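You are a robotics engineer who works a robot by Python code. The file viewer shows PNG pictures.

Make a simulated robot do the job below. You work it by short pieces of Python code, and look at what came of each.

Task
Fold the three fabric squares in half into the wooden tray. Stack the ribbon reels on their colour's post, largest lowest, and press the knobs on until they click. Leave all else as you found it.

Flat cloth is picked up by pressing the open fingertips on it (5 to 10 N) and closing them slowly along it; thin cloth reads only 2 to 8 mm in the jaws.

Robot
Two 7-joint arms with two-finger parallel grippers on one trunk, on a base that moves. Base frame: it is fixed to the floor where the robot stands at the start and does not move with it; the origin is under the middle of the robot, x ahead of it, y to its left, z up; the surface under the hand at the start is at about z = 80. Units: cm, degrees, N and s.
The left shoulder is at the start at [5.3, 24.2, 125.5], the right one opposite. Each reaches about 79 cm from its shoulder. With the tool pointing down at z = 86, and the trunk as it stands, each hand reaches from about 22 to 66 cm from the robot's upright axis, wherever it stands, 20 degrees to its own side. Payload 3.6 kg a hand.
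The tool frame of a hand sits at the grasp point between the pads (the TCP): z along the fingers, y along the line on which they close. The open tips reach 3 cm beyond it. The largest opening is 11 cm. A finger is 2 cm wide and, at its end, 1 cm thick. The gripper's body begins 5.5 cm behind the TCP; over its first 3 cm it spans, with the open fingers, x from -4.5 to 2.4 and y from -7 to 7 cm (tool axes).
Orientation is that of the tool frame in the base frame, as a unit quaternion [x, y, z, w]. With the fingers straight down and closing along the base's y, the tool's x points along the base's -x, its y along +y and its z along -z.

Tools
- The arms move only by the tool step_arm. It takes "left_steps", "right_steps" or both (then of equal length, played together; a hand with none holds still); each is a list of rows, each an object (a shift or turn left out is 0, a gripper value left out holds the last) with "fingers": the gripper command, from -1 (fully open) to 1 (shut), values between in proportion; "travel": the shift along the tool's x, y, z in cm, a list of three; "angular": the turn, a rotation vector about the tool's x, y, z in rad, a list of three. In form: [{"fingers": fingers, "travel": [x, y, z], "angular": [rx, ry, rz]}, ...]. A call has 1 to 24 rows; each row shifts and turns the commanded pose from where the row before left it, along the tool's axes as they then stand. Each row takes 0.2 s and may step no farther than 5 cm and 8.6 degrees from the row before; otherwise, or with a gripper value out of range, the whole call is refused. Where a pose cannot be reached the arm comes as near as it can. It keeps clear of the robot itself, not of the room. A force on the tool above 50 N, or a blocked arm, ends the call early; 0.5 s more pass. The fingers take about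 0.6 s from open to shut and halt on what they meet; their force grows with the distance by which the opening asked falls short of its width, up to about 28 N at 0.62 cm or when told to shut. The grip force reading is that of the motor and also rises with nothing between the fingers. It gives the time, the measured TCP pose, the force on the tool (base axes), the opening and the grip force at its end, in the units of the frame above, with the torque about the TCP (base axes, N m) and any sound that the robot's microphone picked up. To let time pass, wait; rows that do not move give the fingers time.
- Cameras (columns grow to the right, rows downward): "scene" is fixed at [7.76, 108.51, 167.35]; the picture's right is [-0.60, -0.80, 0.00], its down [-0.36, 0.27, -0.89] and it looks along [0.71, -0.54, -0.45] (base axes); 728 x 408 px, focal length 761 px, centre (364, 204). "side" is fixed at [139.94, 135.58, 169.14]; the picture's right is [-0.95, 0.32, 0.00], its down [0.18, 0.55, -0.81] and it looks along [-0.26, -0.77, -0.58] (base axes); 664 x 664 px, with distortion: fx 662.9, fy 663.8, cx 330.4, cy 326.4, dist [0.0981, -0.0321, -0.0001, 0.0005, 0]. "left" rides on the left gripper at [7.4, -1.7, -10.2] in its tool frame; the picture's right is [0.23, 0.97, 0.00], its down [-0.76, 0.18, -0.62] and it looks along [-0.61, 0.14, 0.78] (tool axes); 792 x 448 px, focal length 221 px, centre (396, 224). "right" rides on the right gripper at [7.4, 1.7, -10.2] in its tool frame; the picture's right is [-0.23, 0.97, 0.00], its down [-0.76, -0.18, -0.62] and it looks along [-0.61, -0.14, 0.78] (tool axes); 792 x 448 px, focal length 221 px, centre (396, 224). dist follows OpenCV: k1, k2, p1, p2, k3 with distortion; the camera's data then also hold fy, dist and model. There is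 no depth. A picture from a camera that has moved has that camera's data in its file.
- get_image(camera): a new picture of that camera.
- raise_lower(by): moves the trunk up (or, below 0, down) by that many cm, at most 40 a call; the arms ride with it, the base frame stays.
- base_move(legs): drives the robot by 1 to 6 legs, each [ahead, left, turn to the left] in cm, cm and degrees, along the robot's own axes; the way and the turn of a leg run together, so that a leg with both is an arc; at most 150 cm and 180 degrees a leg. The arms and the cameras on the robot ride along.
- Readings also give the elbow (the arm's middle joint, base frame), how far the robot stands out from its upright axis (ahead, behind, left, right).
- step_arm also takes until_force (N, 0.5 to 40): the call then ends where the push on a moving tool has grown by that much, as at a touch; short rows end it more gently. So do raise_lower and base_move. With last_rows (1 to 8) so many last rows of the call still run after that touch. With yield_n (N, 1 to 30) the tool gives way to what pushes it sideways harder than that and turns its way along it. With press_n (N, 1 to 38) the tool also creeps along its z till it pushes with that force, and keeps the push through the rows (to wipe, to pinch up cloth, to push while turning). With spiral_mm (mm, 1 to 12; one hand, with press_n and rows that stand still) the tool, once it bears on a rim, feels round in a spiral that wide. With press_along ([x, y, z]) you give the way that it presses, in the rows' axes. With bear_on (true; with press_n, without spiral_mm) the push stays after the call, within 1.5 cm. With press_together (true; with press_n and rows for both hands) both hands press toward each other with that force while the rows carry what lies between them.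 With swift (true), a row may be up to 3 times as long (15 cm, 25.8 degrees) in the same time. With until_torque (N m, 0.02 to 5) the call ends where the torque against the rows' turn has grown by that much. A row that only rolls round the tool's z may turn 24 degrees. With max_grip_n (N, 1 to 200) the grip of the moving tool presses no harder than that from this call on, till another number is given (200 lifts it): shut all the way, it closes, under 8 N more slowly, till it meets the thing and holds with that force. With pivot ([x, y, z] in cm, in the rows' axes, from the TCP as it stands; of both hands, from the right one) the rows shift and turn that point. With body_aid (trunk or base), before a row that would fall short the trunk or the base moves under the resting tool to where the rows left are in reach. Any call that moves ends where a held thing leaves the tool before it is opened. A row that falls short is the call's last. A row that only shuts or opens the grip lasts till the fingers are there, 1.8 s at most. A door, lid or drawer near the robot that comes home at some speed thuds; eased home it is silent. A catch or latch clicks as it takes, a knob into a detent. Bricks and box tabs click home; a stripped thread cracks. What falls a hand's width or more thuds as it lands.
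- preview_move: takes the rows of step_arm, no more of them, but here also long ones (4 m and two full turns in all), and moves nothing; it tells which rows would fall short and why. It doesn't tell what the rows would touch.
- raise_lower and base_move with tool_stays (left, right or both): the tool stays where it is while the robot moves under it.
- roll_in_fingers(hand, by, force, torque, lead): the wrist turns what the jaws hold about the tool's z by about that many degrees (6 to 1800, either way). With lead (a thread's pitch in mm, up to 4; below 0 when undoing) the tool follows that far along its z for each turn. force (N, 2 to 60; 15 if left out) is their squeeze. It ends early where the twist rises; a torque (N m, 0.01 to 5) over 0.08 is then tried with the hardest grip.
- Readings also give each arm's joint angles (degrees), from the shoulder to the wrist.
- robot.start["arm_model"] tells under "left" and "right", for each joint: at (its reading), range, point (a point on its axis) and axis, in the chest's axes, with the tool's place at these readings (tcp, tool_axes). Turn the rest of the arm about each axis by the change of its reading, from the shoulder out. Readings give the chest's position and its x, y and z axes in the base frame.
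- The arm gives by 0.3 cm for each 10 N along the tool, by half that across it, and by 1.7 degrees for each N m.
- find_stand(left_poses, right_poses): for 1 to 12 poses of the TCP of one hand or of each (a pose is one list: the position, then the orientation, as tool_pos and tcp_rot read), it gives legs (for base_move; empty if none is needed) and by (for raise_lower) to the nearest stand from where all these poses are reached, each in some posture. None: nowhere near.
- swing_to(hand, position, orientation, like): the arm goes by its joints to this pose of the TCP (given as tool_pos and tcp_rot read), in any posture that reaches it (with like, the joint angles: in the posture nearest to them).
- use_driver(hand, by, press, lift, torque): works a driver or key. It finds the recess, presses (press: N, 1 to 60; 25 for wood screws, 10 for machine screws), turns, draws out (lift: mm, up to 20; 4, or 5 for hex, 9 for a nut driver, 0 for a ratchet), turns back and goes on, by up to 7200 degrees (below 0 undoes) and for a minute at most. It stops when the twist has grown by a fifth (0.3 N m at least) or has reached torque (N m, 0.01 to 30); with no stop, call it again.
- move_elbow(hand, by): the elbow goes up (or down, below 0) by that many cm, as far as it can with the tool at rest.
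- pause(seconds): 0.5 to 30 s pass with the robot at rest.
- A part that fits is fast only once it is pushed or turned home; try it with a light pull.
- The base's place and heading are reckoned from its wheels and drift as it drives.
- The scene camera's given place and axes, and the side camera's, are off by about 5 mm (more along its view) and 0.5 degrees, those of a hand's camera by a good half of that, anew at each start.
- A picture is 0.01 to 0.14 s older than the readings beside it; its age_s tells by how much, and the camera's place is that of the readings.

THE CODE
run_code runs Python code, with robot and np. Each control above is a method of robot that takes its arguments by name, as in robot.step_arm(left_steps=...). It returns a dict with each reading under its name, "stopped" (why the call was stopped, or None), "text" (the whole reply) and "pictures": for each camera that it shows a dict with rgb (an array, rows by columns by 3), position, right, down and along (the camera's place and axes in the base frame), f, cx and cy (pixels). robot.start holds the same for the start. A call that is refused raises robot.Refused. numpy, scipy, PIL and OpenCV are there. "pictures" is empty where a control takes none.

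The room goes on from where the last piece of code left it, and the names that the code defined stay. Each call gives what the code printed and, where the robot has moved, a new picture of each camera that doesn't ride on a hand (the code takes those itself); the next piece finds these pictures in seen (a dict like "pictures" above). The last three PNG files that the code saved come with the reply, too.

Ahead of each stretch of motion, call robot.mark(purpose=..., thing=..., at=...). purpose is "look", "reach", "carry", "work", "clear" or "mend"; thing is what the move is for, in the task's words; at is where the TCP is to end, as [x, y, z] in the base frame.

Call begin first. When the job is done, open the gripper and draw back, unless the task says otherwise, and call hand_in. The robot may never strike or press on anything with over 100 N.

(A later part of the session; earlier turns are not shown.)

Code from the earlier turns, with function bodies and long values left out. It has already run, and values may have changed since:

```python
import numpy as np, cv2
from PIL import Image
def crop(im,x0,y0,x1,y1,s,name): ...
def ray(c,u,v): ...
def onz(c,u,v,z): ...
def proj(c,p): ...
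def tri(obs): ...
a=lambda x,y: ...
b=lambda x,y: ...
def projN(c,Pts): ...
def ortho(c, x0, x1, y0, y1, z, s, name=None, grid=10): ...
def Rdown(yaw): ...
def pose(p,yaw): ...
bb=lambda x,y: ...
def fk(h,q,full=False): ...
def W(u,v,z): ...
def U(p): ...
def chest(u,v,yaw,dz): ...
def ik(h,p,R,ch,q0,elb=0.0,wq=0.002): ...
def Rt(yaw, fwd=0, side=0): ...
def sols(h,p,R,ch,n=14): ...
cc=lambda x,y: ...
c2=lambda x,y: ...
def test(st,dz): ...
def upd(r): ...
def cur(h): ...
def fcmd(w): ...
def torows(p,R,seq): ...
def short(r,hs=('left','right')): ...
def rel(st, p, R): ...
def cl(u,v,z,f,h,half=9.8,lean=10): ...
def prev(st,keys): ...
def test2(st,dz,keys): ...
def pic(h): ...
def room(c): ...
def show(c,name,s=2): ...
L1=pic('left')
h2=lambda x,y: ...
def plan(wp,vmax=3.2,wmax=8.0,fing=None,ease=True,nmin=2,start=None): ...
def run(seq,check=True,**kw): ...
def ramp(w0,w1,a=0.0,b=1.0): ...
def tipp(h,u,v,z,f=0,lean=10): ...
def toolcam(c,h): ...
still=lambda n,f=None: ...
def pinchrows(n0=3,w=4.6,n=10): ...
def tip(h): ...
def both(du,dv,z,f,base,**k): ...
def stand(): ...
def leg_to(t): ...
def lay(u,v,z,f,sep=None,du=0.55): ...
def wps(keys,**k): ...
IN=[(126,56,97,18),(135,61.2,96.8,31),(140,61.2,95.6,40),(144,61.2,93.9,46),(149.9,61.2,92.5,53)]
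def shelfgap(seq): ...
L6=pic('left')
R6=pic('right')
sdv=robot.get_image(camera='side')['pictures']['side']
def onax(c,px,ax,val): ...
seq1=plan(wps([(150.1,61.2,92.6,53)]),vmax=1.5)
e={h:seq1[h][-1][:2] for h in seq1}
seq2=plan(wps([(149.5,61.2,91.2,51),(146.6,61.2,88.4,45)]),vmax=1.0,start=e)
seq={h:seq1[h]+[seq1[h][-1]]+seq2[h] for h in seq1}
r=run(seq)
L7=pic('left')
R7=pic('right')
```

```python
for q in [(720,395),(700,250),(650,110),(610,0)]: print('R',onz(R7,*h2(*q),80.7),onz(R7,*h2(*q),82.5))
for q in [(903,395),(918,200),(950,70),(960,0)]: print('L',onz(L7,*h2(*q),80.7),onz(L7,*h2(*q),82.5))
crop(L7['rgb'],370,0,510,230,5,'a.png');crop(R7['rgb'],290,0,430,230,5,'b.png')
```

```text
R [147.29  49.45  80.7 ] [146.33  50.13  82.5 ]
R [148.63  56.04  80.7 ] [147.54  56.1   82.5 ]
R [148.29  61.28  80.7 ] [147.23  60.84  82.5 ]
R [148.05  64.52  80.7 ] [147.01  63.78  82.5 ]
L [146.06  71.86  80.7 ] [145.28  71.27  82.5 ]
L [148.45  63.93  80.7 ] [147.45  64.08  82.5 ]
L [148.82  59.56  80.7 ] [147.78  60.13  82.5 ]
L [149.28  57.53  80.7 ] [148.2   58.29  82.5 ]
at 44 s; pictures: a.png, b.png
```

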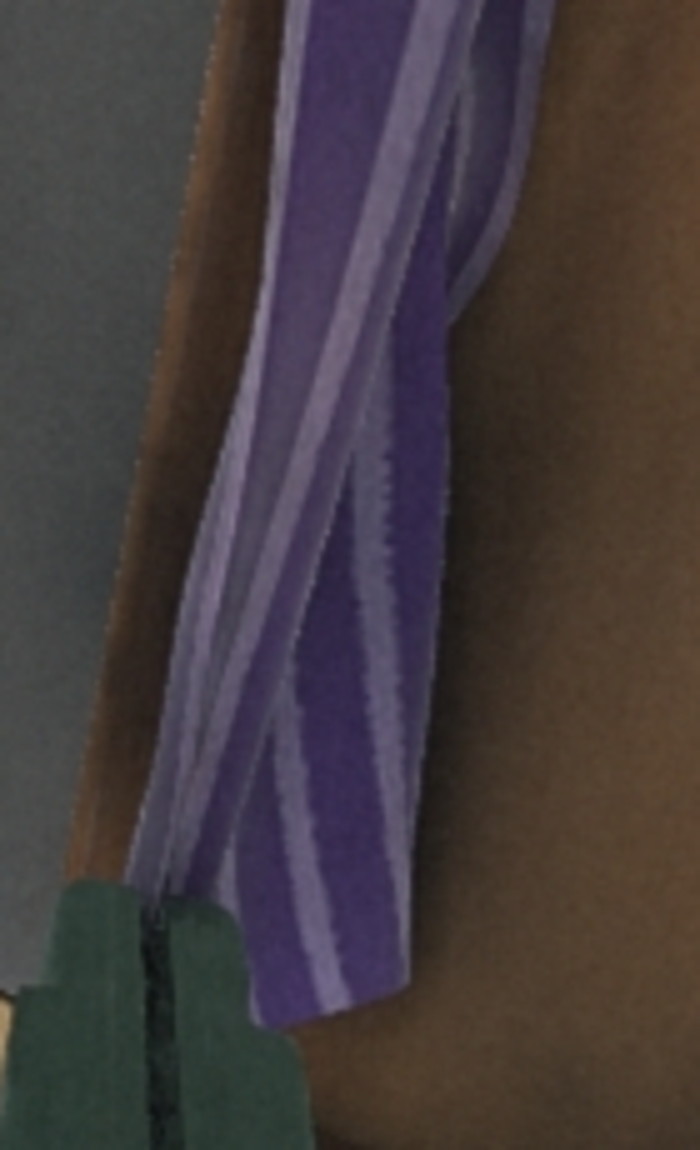

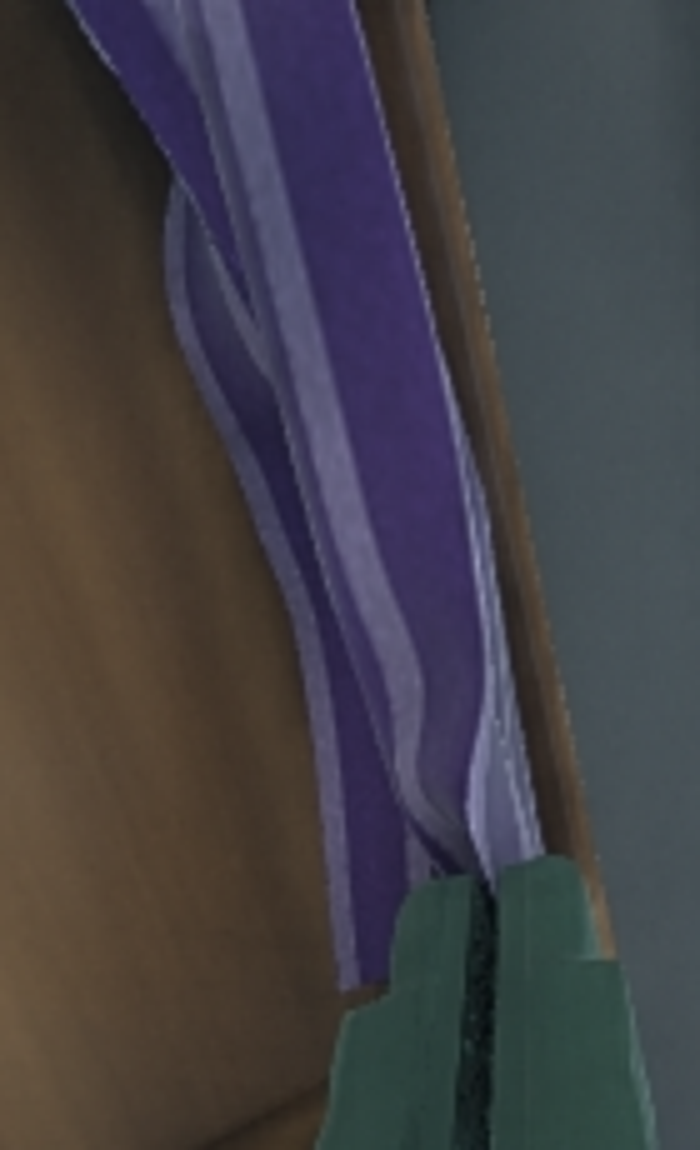

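```python
seq=plan(wps([(143.5,61.2,88.3,40),(140.2,61.2,87.6,34)]),vmax=1.1)
r=run(seq); short(r)
L7=pic('left');R7=pic('right'); show(L7,'a.png');show(R7,'b.png')
```

```text
t 45.5 stopped: None
  left uvz [138.53  70.97  89.98] z [ 0.55 -0.17 -0.82] F [0.3, -0.6, 0.3] w 0.18 g 27.9 q [74, 35, -95, 84, -150, 53, -38] el [110.  94. 115.]
  right uvz [138.01  51.33  89.95] z [ 0.55  0.17 -0.82] F [0.0, 0.2, -0.2] w 0.2 g 28.2 q [82, 14, -109, 75, -147, 53, -22] el [113.  26. 118.]
  > left joints allow a turn about the tool's z of: [180.0, -230.0]
  > right joints allow a turn about the tool's z of: [210.0, -180.0]
at 46 s; pictures: scene, side, a.png, b.png
```

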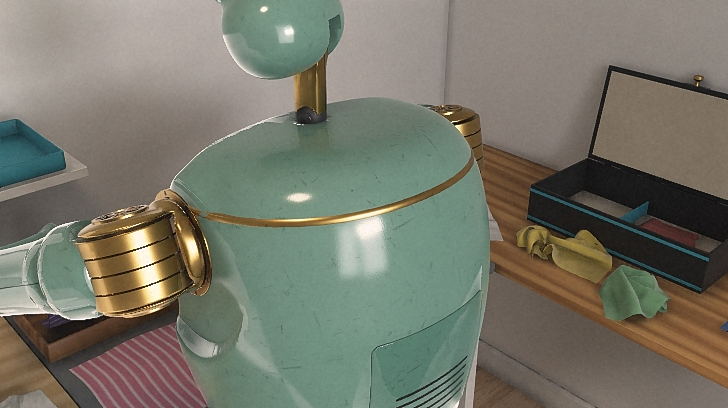

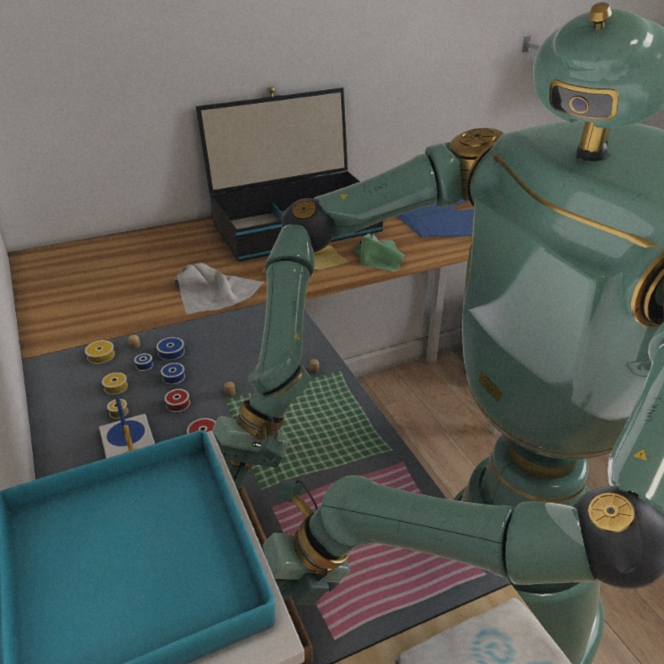

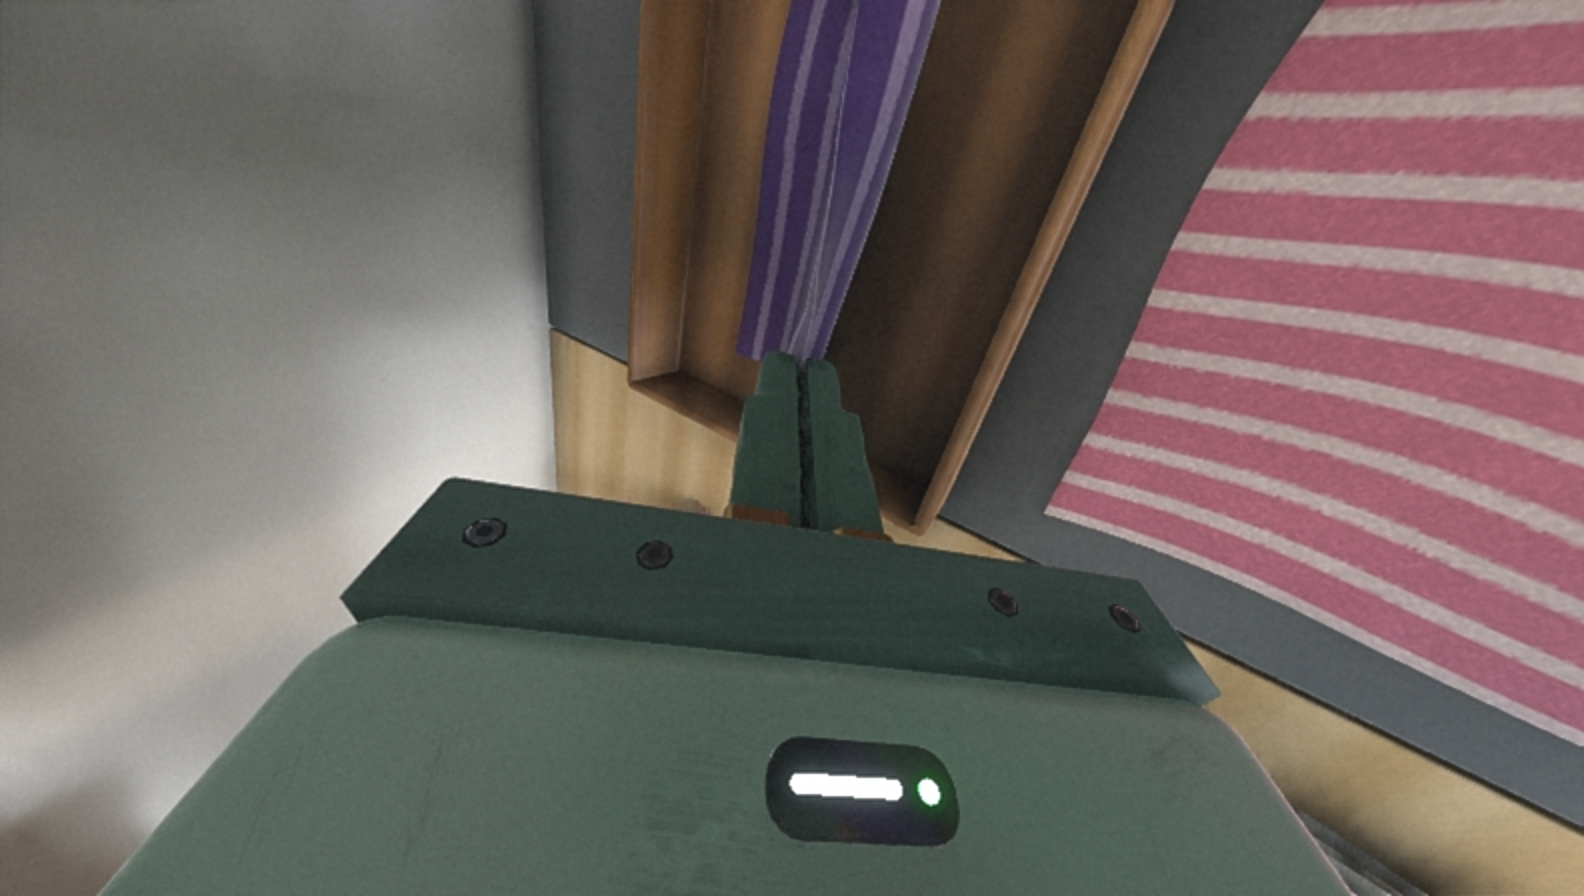

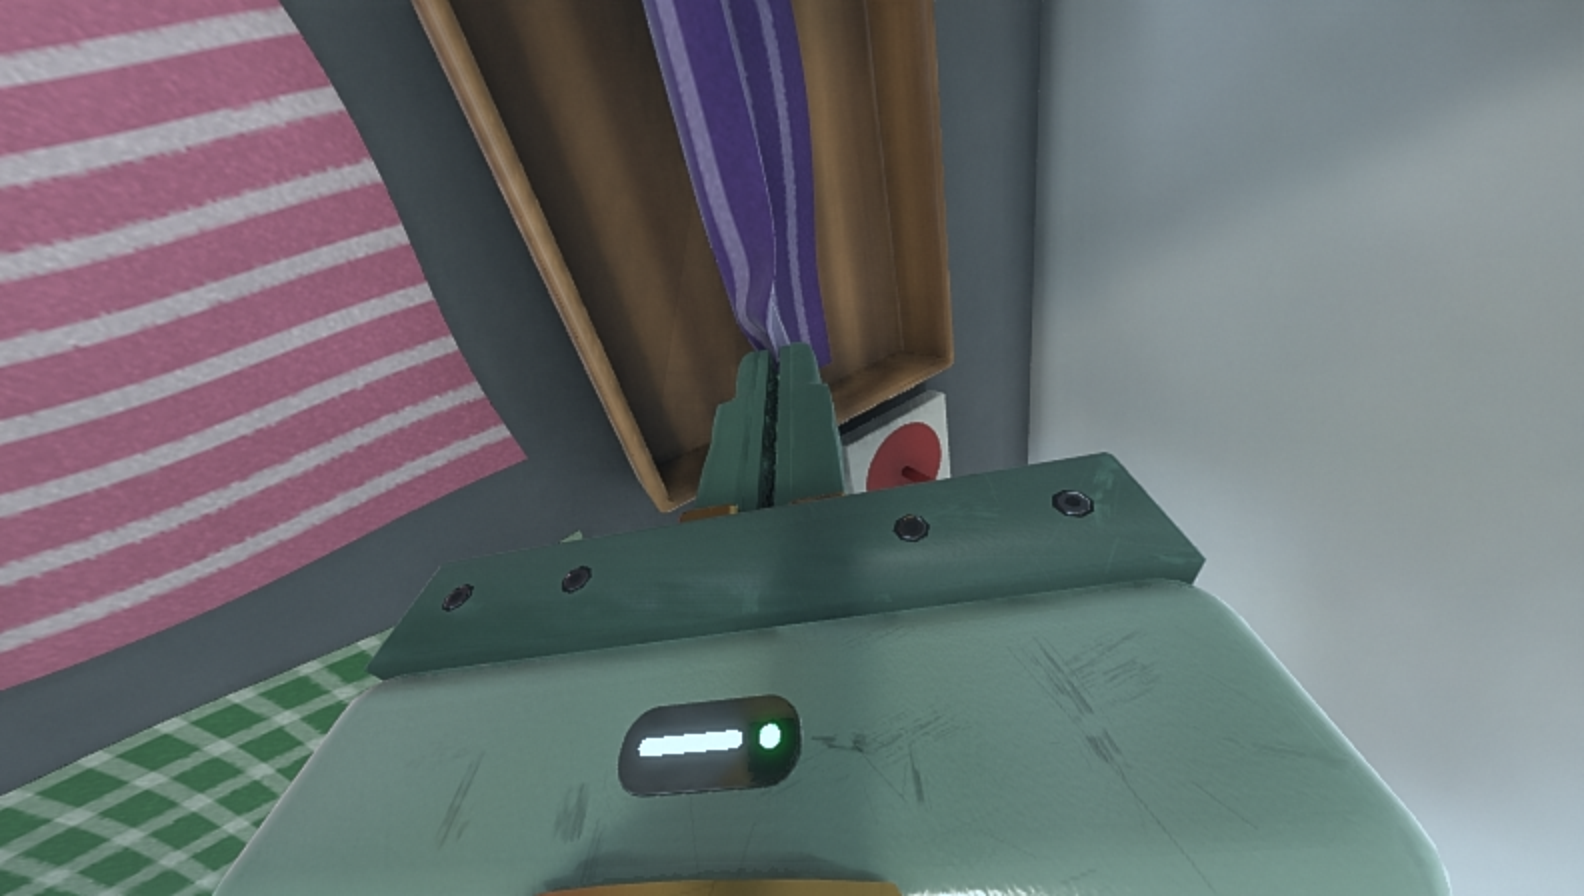

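```python
for q in [(738,353),(760,170),(790,0)]: print('L',onz(L7,*h2(*q),80.8))
for q in [(831,362),(812,170),(792,0)]: print('R',onz(R7,*h2(*q),80.8))
print('rim L',onz(L7,*h2(918,533),83.8),onz(L7,*h2(1140,0),83.8),'rim R',onz(R7,*h2(665,512),83.8),onz(R7,*h2(435,0),83.8))
seq=plan(wps([(139.2,61.2,85.3,26),(138.1,61.2,82.6,17)]),vmax=1.0,wmax=3.5)
r=run(seq); short(r)
L7=pic('left');R7=pic('right'); show(L7,'a.png');show(R7,'b.png')
```

```text
L [147.38  72.92  80.8 ]
L [147.94  64.25  80.8 ]
L [147.85  58.32  80.8 ]
R [145.59  49.22  80.8 ]
R [146.56  58.1   80.8 ]
R [147.04  63.93  80.8 ]
rim L [134.7   75.93  83.8 ] [135.26  59.1   83.8 ] rim R [134.34  47.23  83.8 ] [134.39  63.16  83.8 ]
t 47.4 stopped: None
  left uvz [137.2   71.05  85.43] z [ 0.28 -0.18 -0.94] F [0.5, -0.7, 0.4] w 0.18 g 27.5 q [74, 28, -96, 69, -124, 58, -59] el [111.  91. 115.]
  right uvz [136.66  51.35  85.33] z [ 0.28  0.17 -0.94] F [0.0, 0.3, -0.2] w 0.2 g 28.1 q [78, 8, -106, 58, -120, 55, -47] el [113.  29. 116.]
  > left joints allow a turn about the tool's z of: [120.0, -250.0]
  > right joints allow a turn about the tool's z of: [240.0, -130.0]
at 48 s; pictures: scene, side, a.png, b.png
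```

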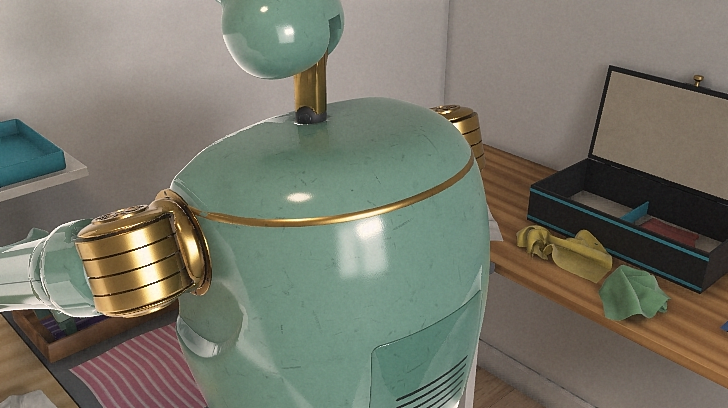

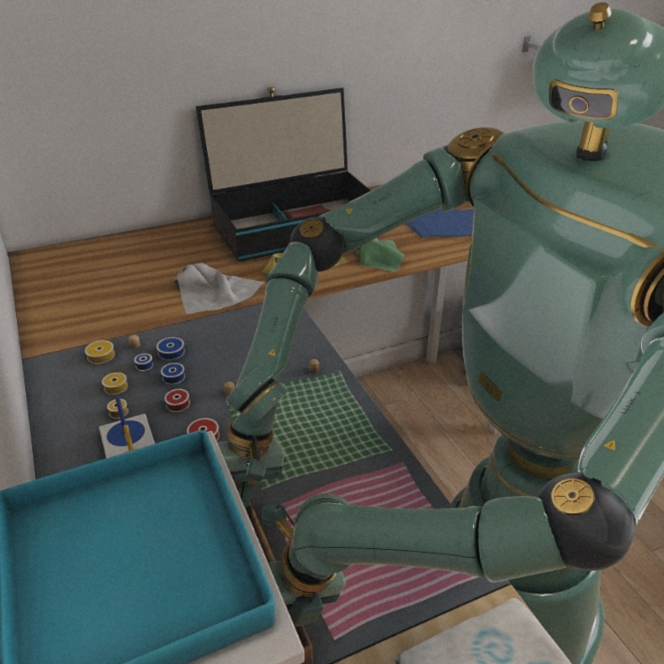

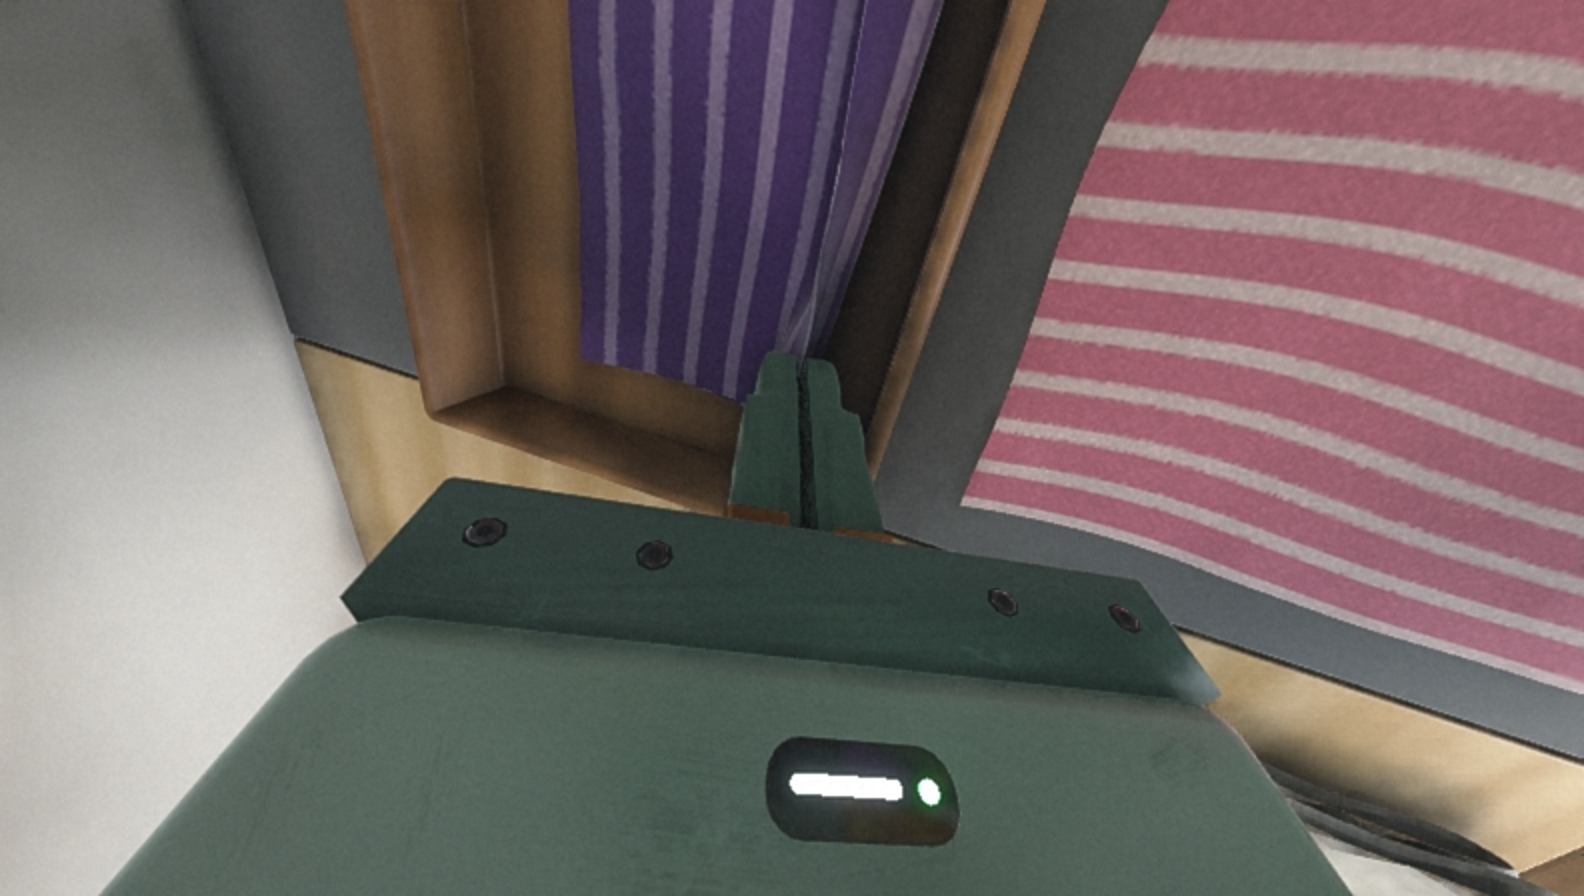

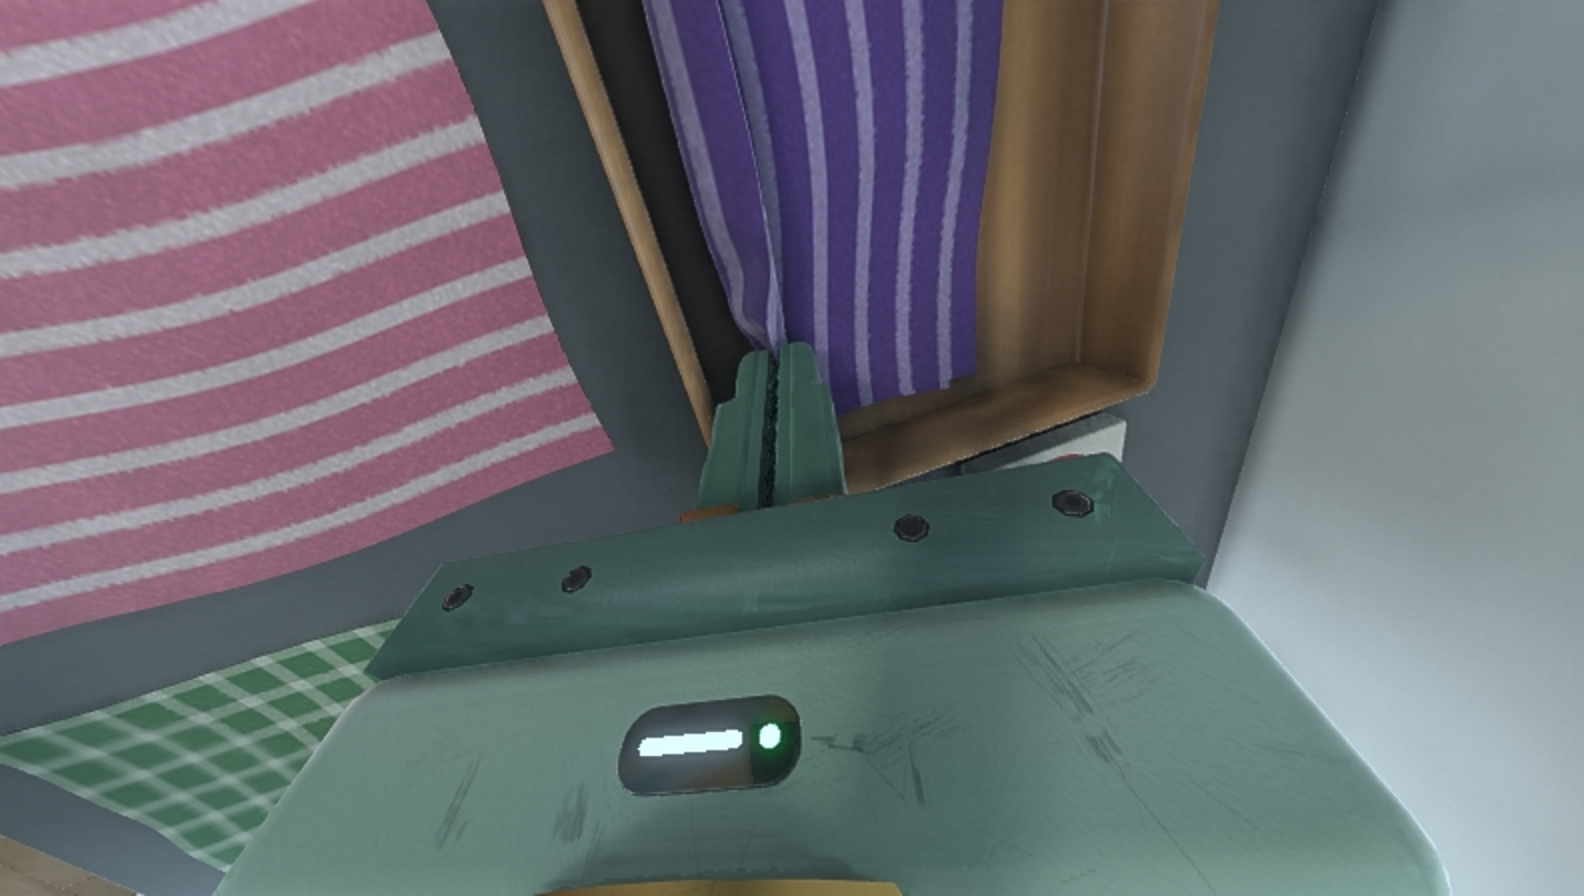

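```python
robot.mark(purpose='clear',thing='purple fabric square',at=W(135.5,51,91).tolist())
r=upd(robot.step_arm(left_steps=still(1,fcmd(1.3)),right_steps=still(1,fcmd(1.3)))); short(r)
seq=plan(wps([(138.1,61.2,85.3,16),(136.3,61,88.5,12)]),vmax=1.5,fing={h:ramp(1.3,3.0,.55,1) for h in('left','right')})
r=run(seq); short(r)
L8=pic('left');R8=pic('right'); show(L8,'a.png');show(R8,'b.png')
A1=ortho(L8,128,158,44,80,80.8,20,None,5);A2=ortho(R8,128,158,44,80,80.8,20,None,5)
Image.fromarray(np.hstack([A1,A2])).save('c.png')
```

```text
t 48.1 stopped: None
  left uvz [137.25  71.09  85.38] z [ 0.29 -0.18 -0.94] F [0.2, -0.4, 0.3] w 1.27 g 0.0 q [74, 28, -96, 69, -124, 58, -59] el [111.  91. 115.]
  right uvz [136.65  51.33  85.28] z [ 0.28  0.17 -0.94] F [0.0, 0.1, -0.1] w 1.3 g 0.1 q [78, 8, -106, 59, -120, 55, -47] el [113.  29. 116.]
  > left joints allow a turn about the tool's z of: [120.0, -250.0]
  > right joints allow a turn about the tool's z of: [240.0, -130.0]
t 49.7 stopped: None
  left uvz [135.7   70.81  91.42] z [ 0.2  -0.17 -0.96] F [0.8, -0.4, 0.1] w 2.98 g 0.1 q [81, 32, -97, 78, -121, 69, -60] el [111.  93. 118.]
  right uvz [135.21  51.08  91.3 ] z [ 0.21  0.17 -0.96] F [0.2, 0.2, -0.3] w 3.0 g 0.0 q [86, 12, -106, 68, -116, 65, -49] el [114.  27. 120.]
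  > left joints allow a turn about the tool's z of: [120.0, -250.0]
  > right joints allow a turn about the tool's z of: [240.0, -120.0]
at 50 s; pictures: scene, side, a.png, b.png, c.png
```

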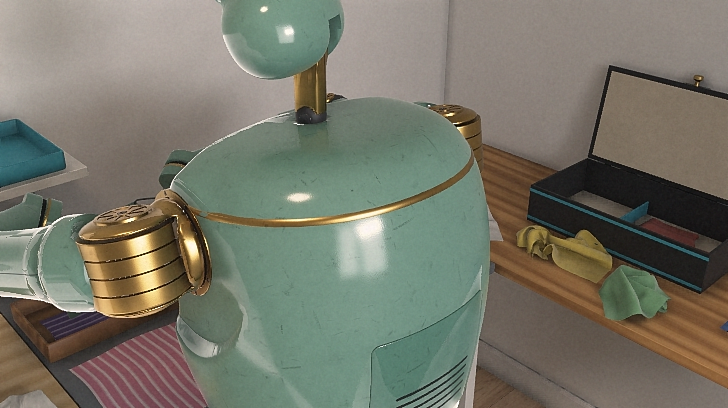

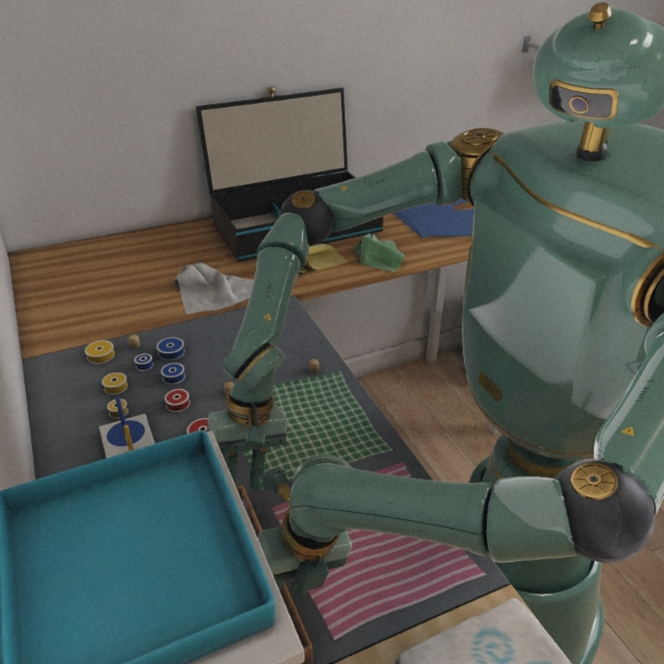

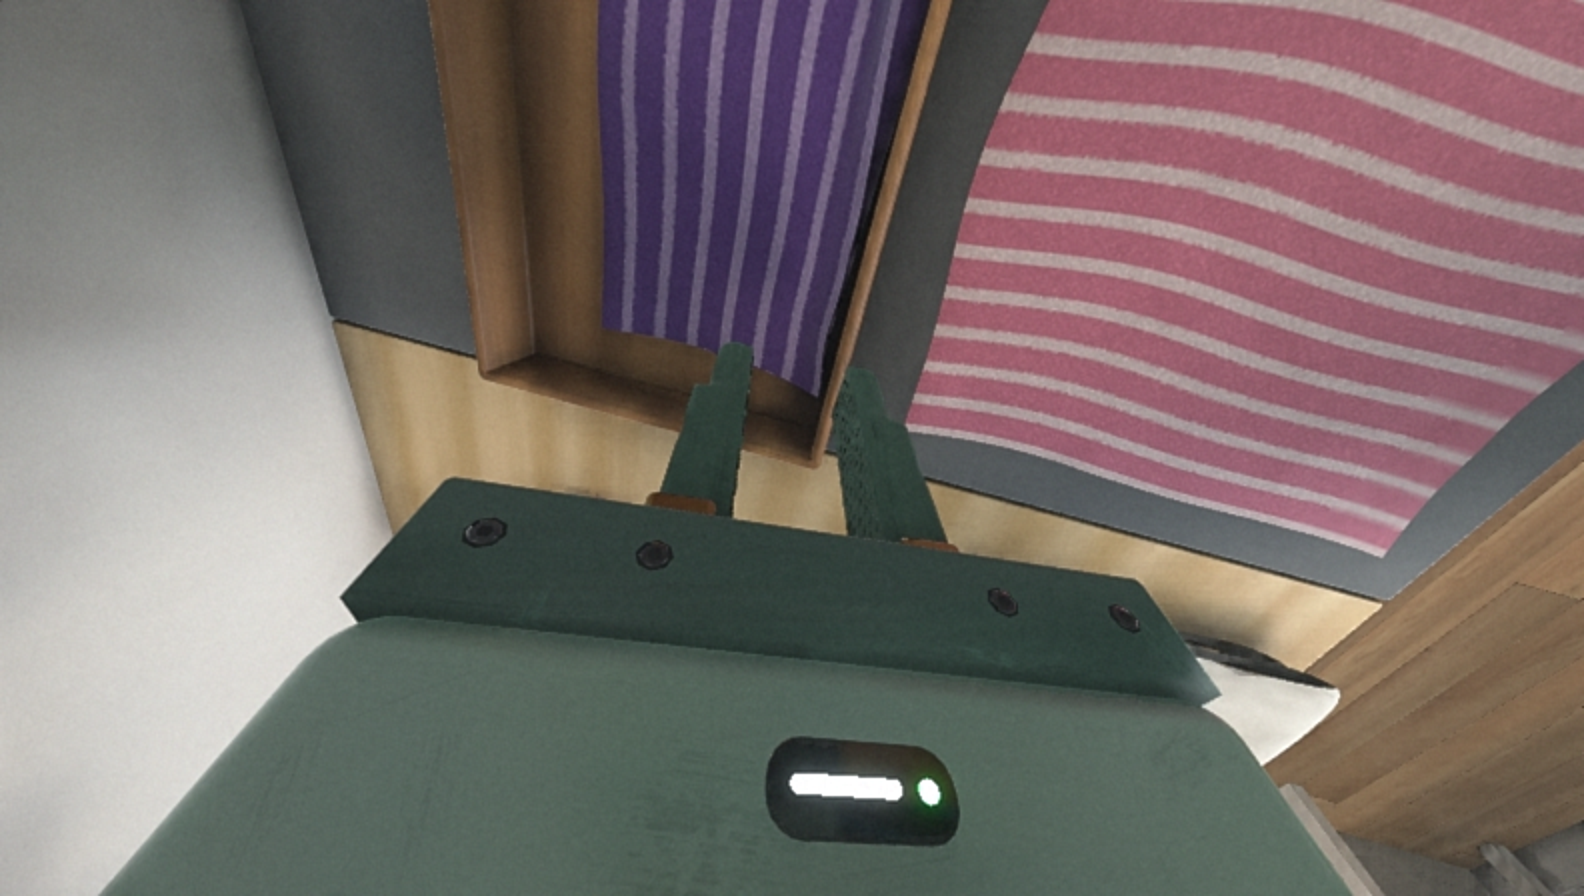

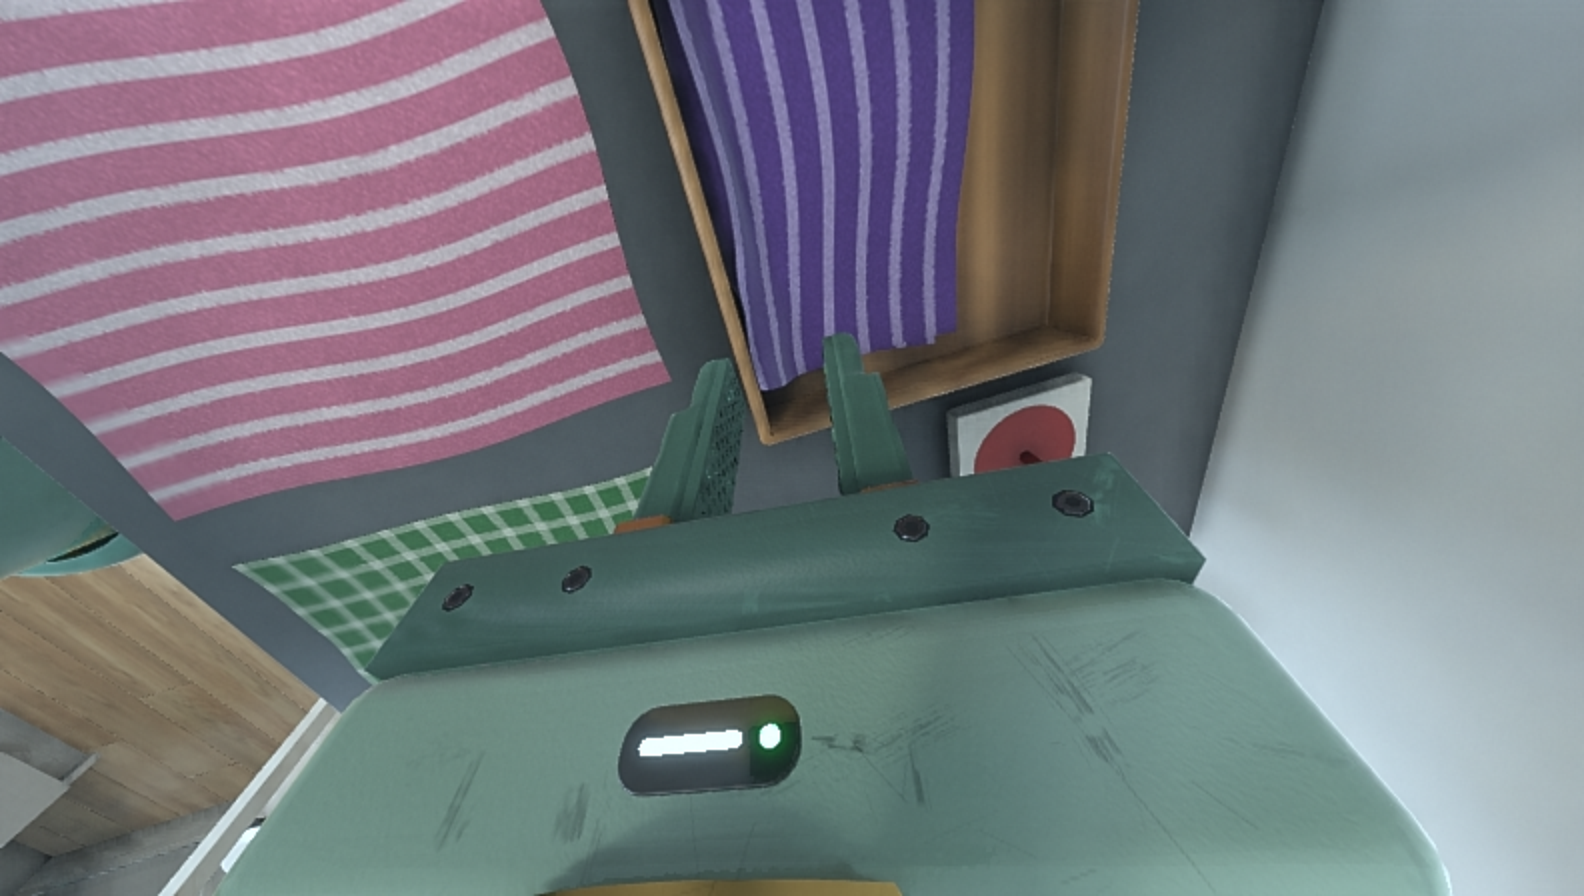

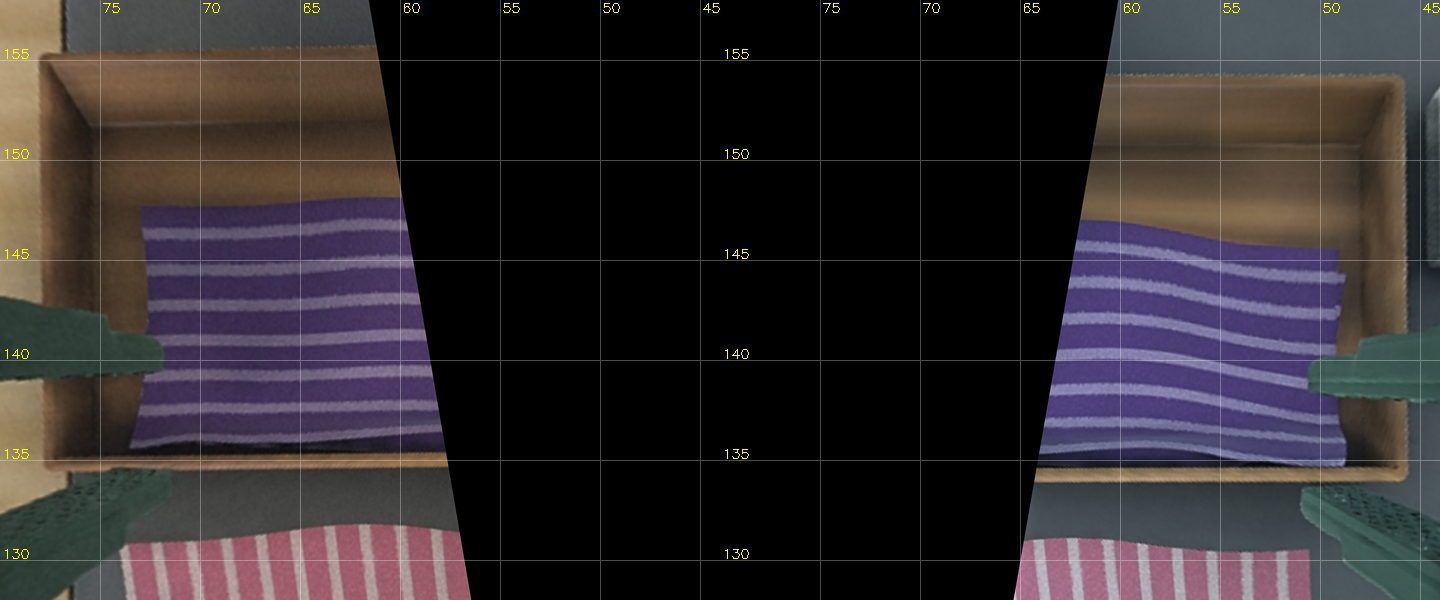

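```python
robot.mark(purpose='reach',thing='green fabric square',at=W(117.5,23.5,83.2).tolist())
seq=plan({'left':[tipp('left',127,56,88,5),tipp('left',118.6,43.4,84.5)],'right':[tipp('right',126,36.5,88,5),tipp('right',117.6,24.0,84.5)]},vmax=3.6,fing={h:ramp(3.0,4.6,0,.4) for h in('left','right')})
r=run(seq); short(r)
L2=pic('left');R2=pic('right')
A1=ortho(L2,100,136,18,54,80.15,20,None,5);A2=ortho(R2,100,136,14,50,80.15,20,None,5)
Image.fromarray(np.hstack([A1,A2])).save('c.png')
def clothmid(c,v,u0=100,u1=136,z=80.15,col='g'):
    us=np.arange(u0,u1,.05); out=[]
    Pp=np.stack([us,np.full_like(us,v),np.full_like(us,z)],-1); x,y=projN(c,Pp)
    px=cv2.remap(np.ascontiguousarray(c['rgb']),x[None].astype('f4'),y[None].astype('f4'),cv2.INTER_LINEAR)[0].astype(float)
    m=(px[:,1]-px[:,2]>8)&(px[:,1]-px[:,0]>6) if col=='g' else (px[:,0]-px[:,1]>22)&(px[:,2]>px[:,1])
    return us[m].min(),us[m].max(),(us[m].min()+us[m].max())/2
print([np.round(clothmid(L2,v,104),2) for v in(40,42,43.4)],[np.round(clothmid(R2,v,104),2) for v in(27,25.5,24)])
```

```text
t 52.5 stopped: None
  left uvz [118.63  43.93  87.46] z [ 0.   -0.18 -0.98] F [0.4, -0.4, -0.1] w 4.48 g 0.0 q [74, -3, -101, 76, -130, 78, -28] el [113.  75. 114.]
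  right uvz [117.61  23.5   87.56] z [ 0.    0.17 -0.98] F [0.2, 0.2, -0.1] w 4.49 g 0.1 q [87, 64, -117, 107, -113, 60, -63] el [ 99.   4. 122.]
  > left joints allow a turn about the tool's z of: [150.0, -220.0]
  > right joints allow a turn about the tool's z of: [240.0, -110.0]
[array([106.35, 131.15, 118.75]), array([106.25, 131.15, 118.7 ]), array([106.1 , 131.15, 118.62])] [array([106.1 , 129.95, 118.02]), array([105.8 , 129.75, 117.77]), array([105.3, 129.7, 117.5])]
at 53 s; pictures: scene, side, c.png
```

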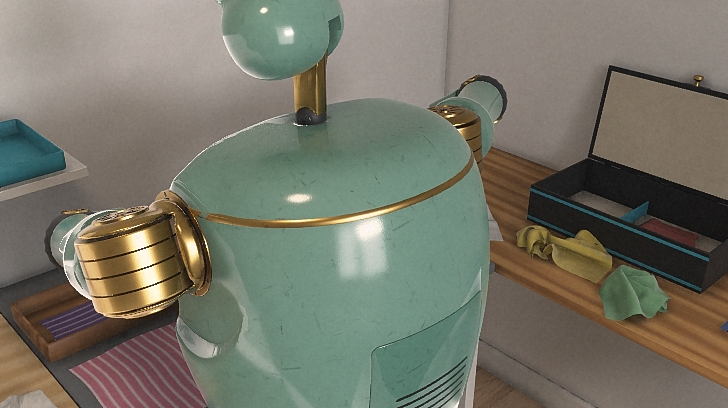

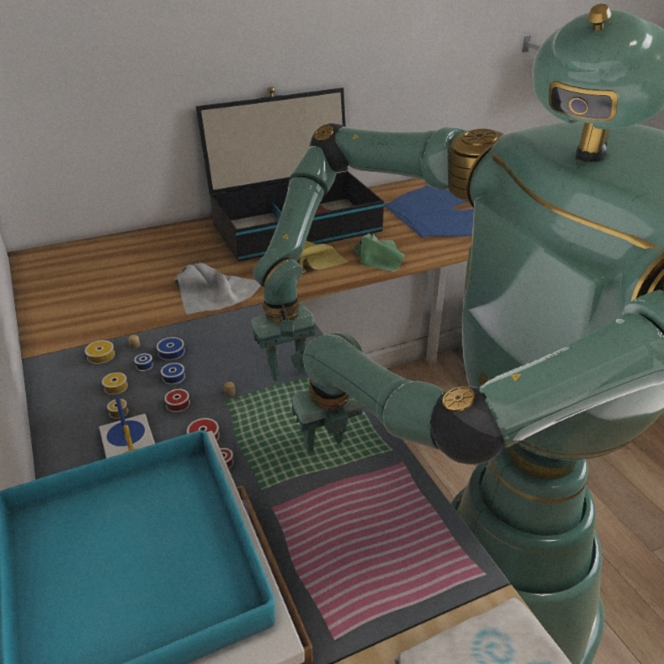

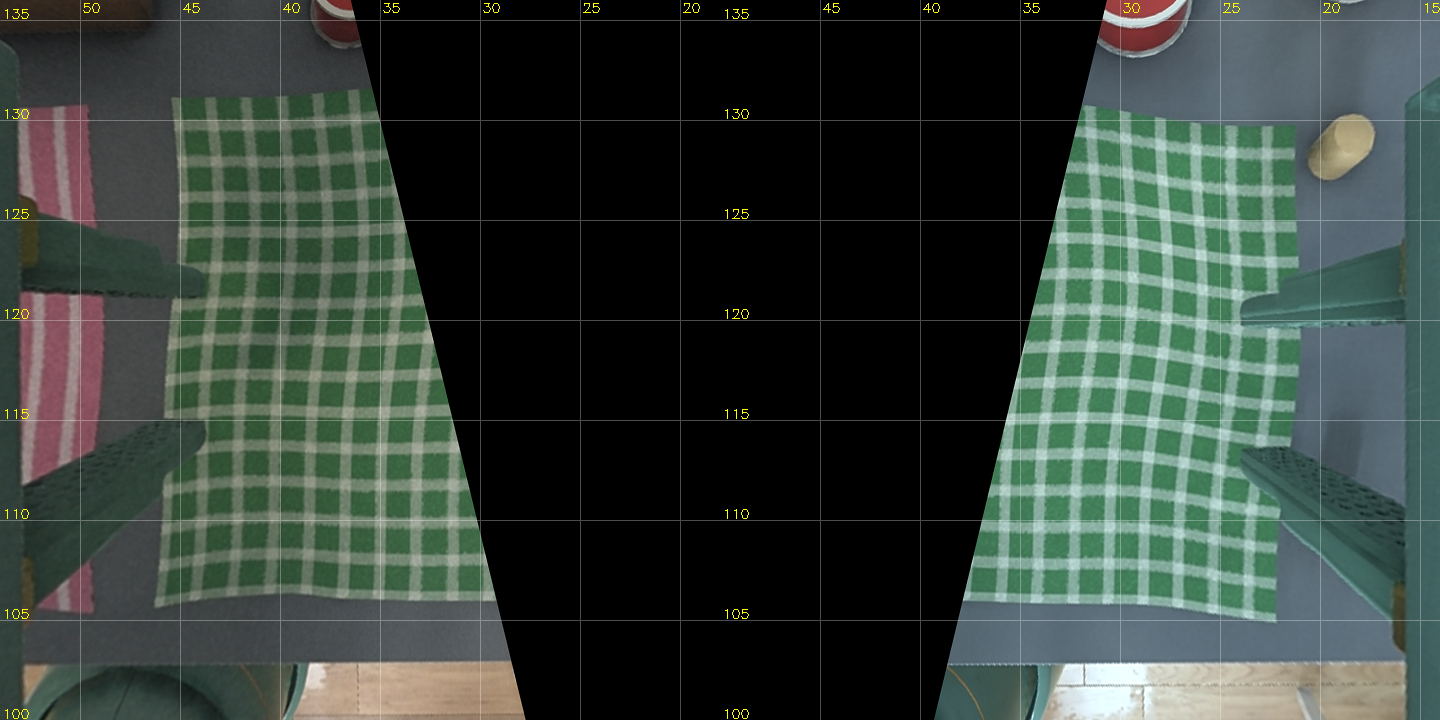

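```python
seq=plan({'left':[tipp('left',118.6,43.1,80.6)],'right':[tipp('right',117.55,23.75,80.5)]},vmax=1.6)
r=run(seq); short(r)
r=upd(robot.step_arm(left_steps=still(5),right_steps=still(5),press_n=7)); short(r)
if min(r['left_ft_force'][2],r['right_ft_force'][2])<4.5:
    r=upd(robot.step_arm(left_steps=still(3),right_steps=still(3),press_n=7)); short(r)
pr=[{'travel':[0,0,0],'fingers':fcmd(w)} for w in (3.8,3.0,2.2,1.4,0.6,0)]
r=upd(robot.step_arm(left_steps=pr,right_steps=pr,press_n=7)); short(r)
L3=pic('left');R3=pic('right'); show(L3,'a.png');show(R3,'b.png')
```

```text
t 53.7 stopped: None
  left uvz [118.67  43.59  83.56] z [-0.01 -0.17 -0.99] F [0.3, -0.2, -0.1] w 4.48 g 0.1 q [70, -5, -102, 69, -130, 75, -31] el [112.  73. 112.]
  right uvz [117.55  23.19  83.46] z [ 0.    0.17 -0.98] F [-0.1, 0.2, -0.1] w 4.49 g 0.1 q [81, 61, -117, 102, -113, 54, -62] el [100.   5. 120.]
  > left joints allow a turn about the tool's z of: [150.0, -220.0]
  > right joints allow a turn about the tool's z of: [240.0, -110.0]
t 54.9 stopped: None
  left uvz [118.69  43.54  83.37] z [-0.   -0.17 -0.99] F [1.6, 1.7, 6.1] w 4.47 g 0.0 q [70, -6, -102, 68, -130, 74, -31] el [112.  73. 112.]
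  right uvz [117.54  23.27  83.19] z [-0.    0.17 -0.99] F [-0.6, -1.1, 6.4] w 4.49 g 0.3 q [81, 60, -117, 101, -113, 55, -62] el [100.   5. 120.]
  > left joints allow a turn about the tool's z of: [150.0, -220.0]
  > right joints allow a turn about the tool's z of: [240.0, -110.0]
t 62.1 stopped: None
  left uvz [118.57  43.44  83.36] z [ 0.   -0.18 -0.98] F [1.5, -0.4, 7.9] w 0.2 g 27.7 q [70, -6, -102, 69, -130, 74, -30] el [112.  73. 112.]
  right uvz [117.48  23.37  83.2 ] z [-0.01  0.17 -0.99] F [-0.6, -0.2, 6.1] w 0.67 g 13.5 q [81, 60, -116, 101, -113, 55, -62] el [100.   5. 120.]
  > left joints allow a turn about the tool's z of: [150.0, -220.0]
  > right joints allow a turn about the tool's z of: [240.0, -110.0]
at 62 s; pictures: scene, side, a.png, b.png
```

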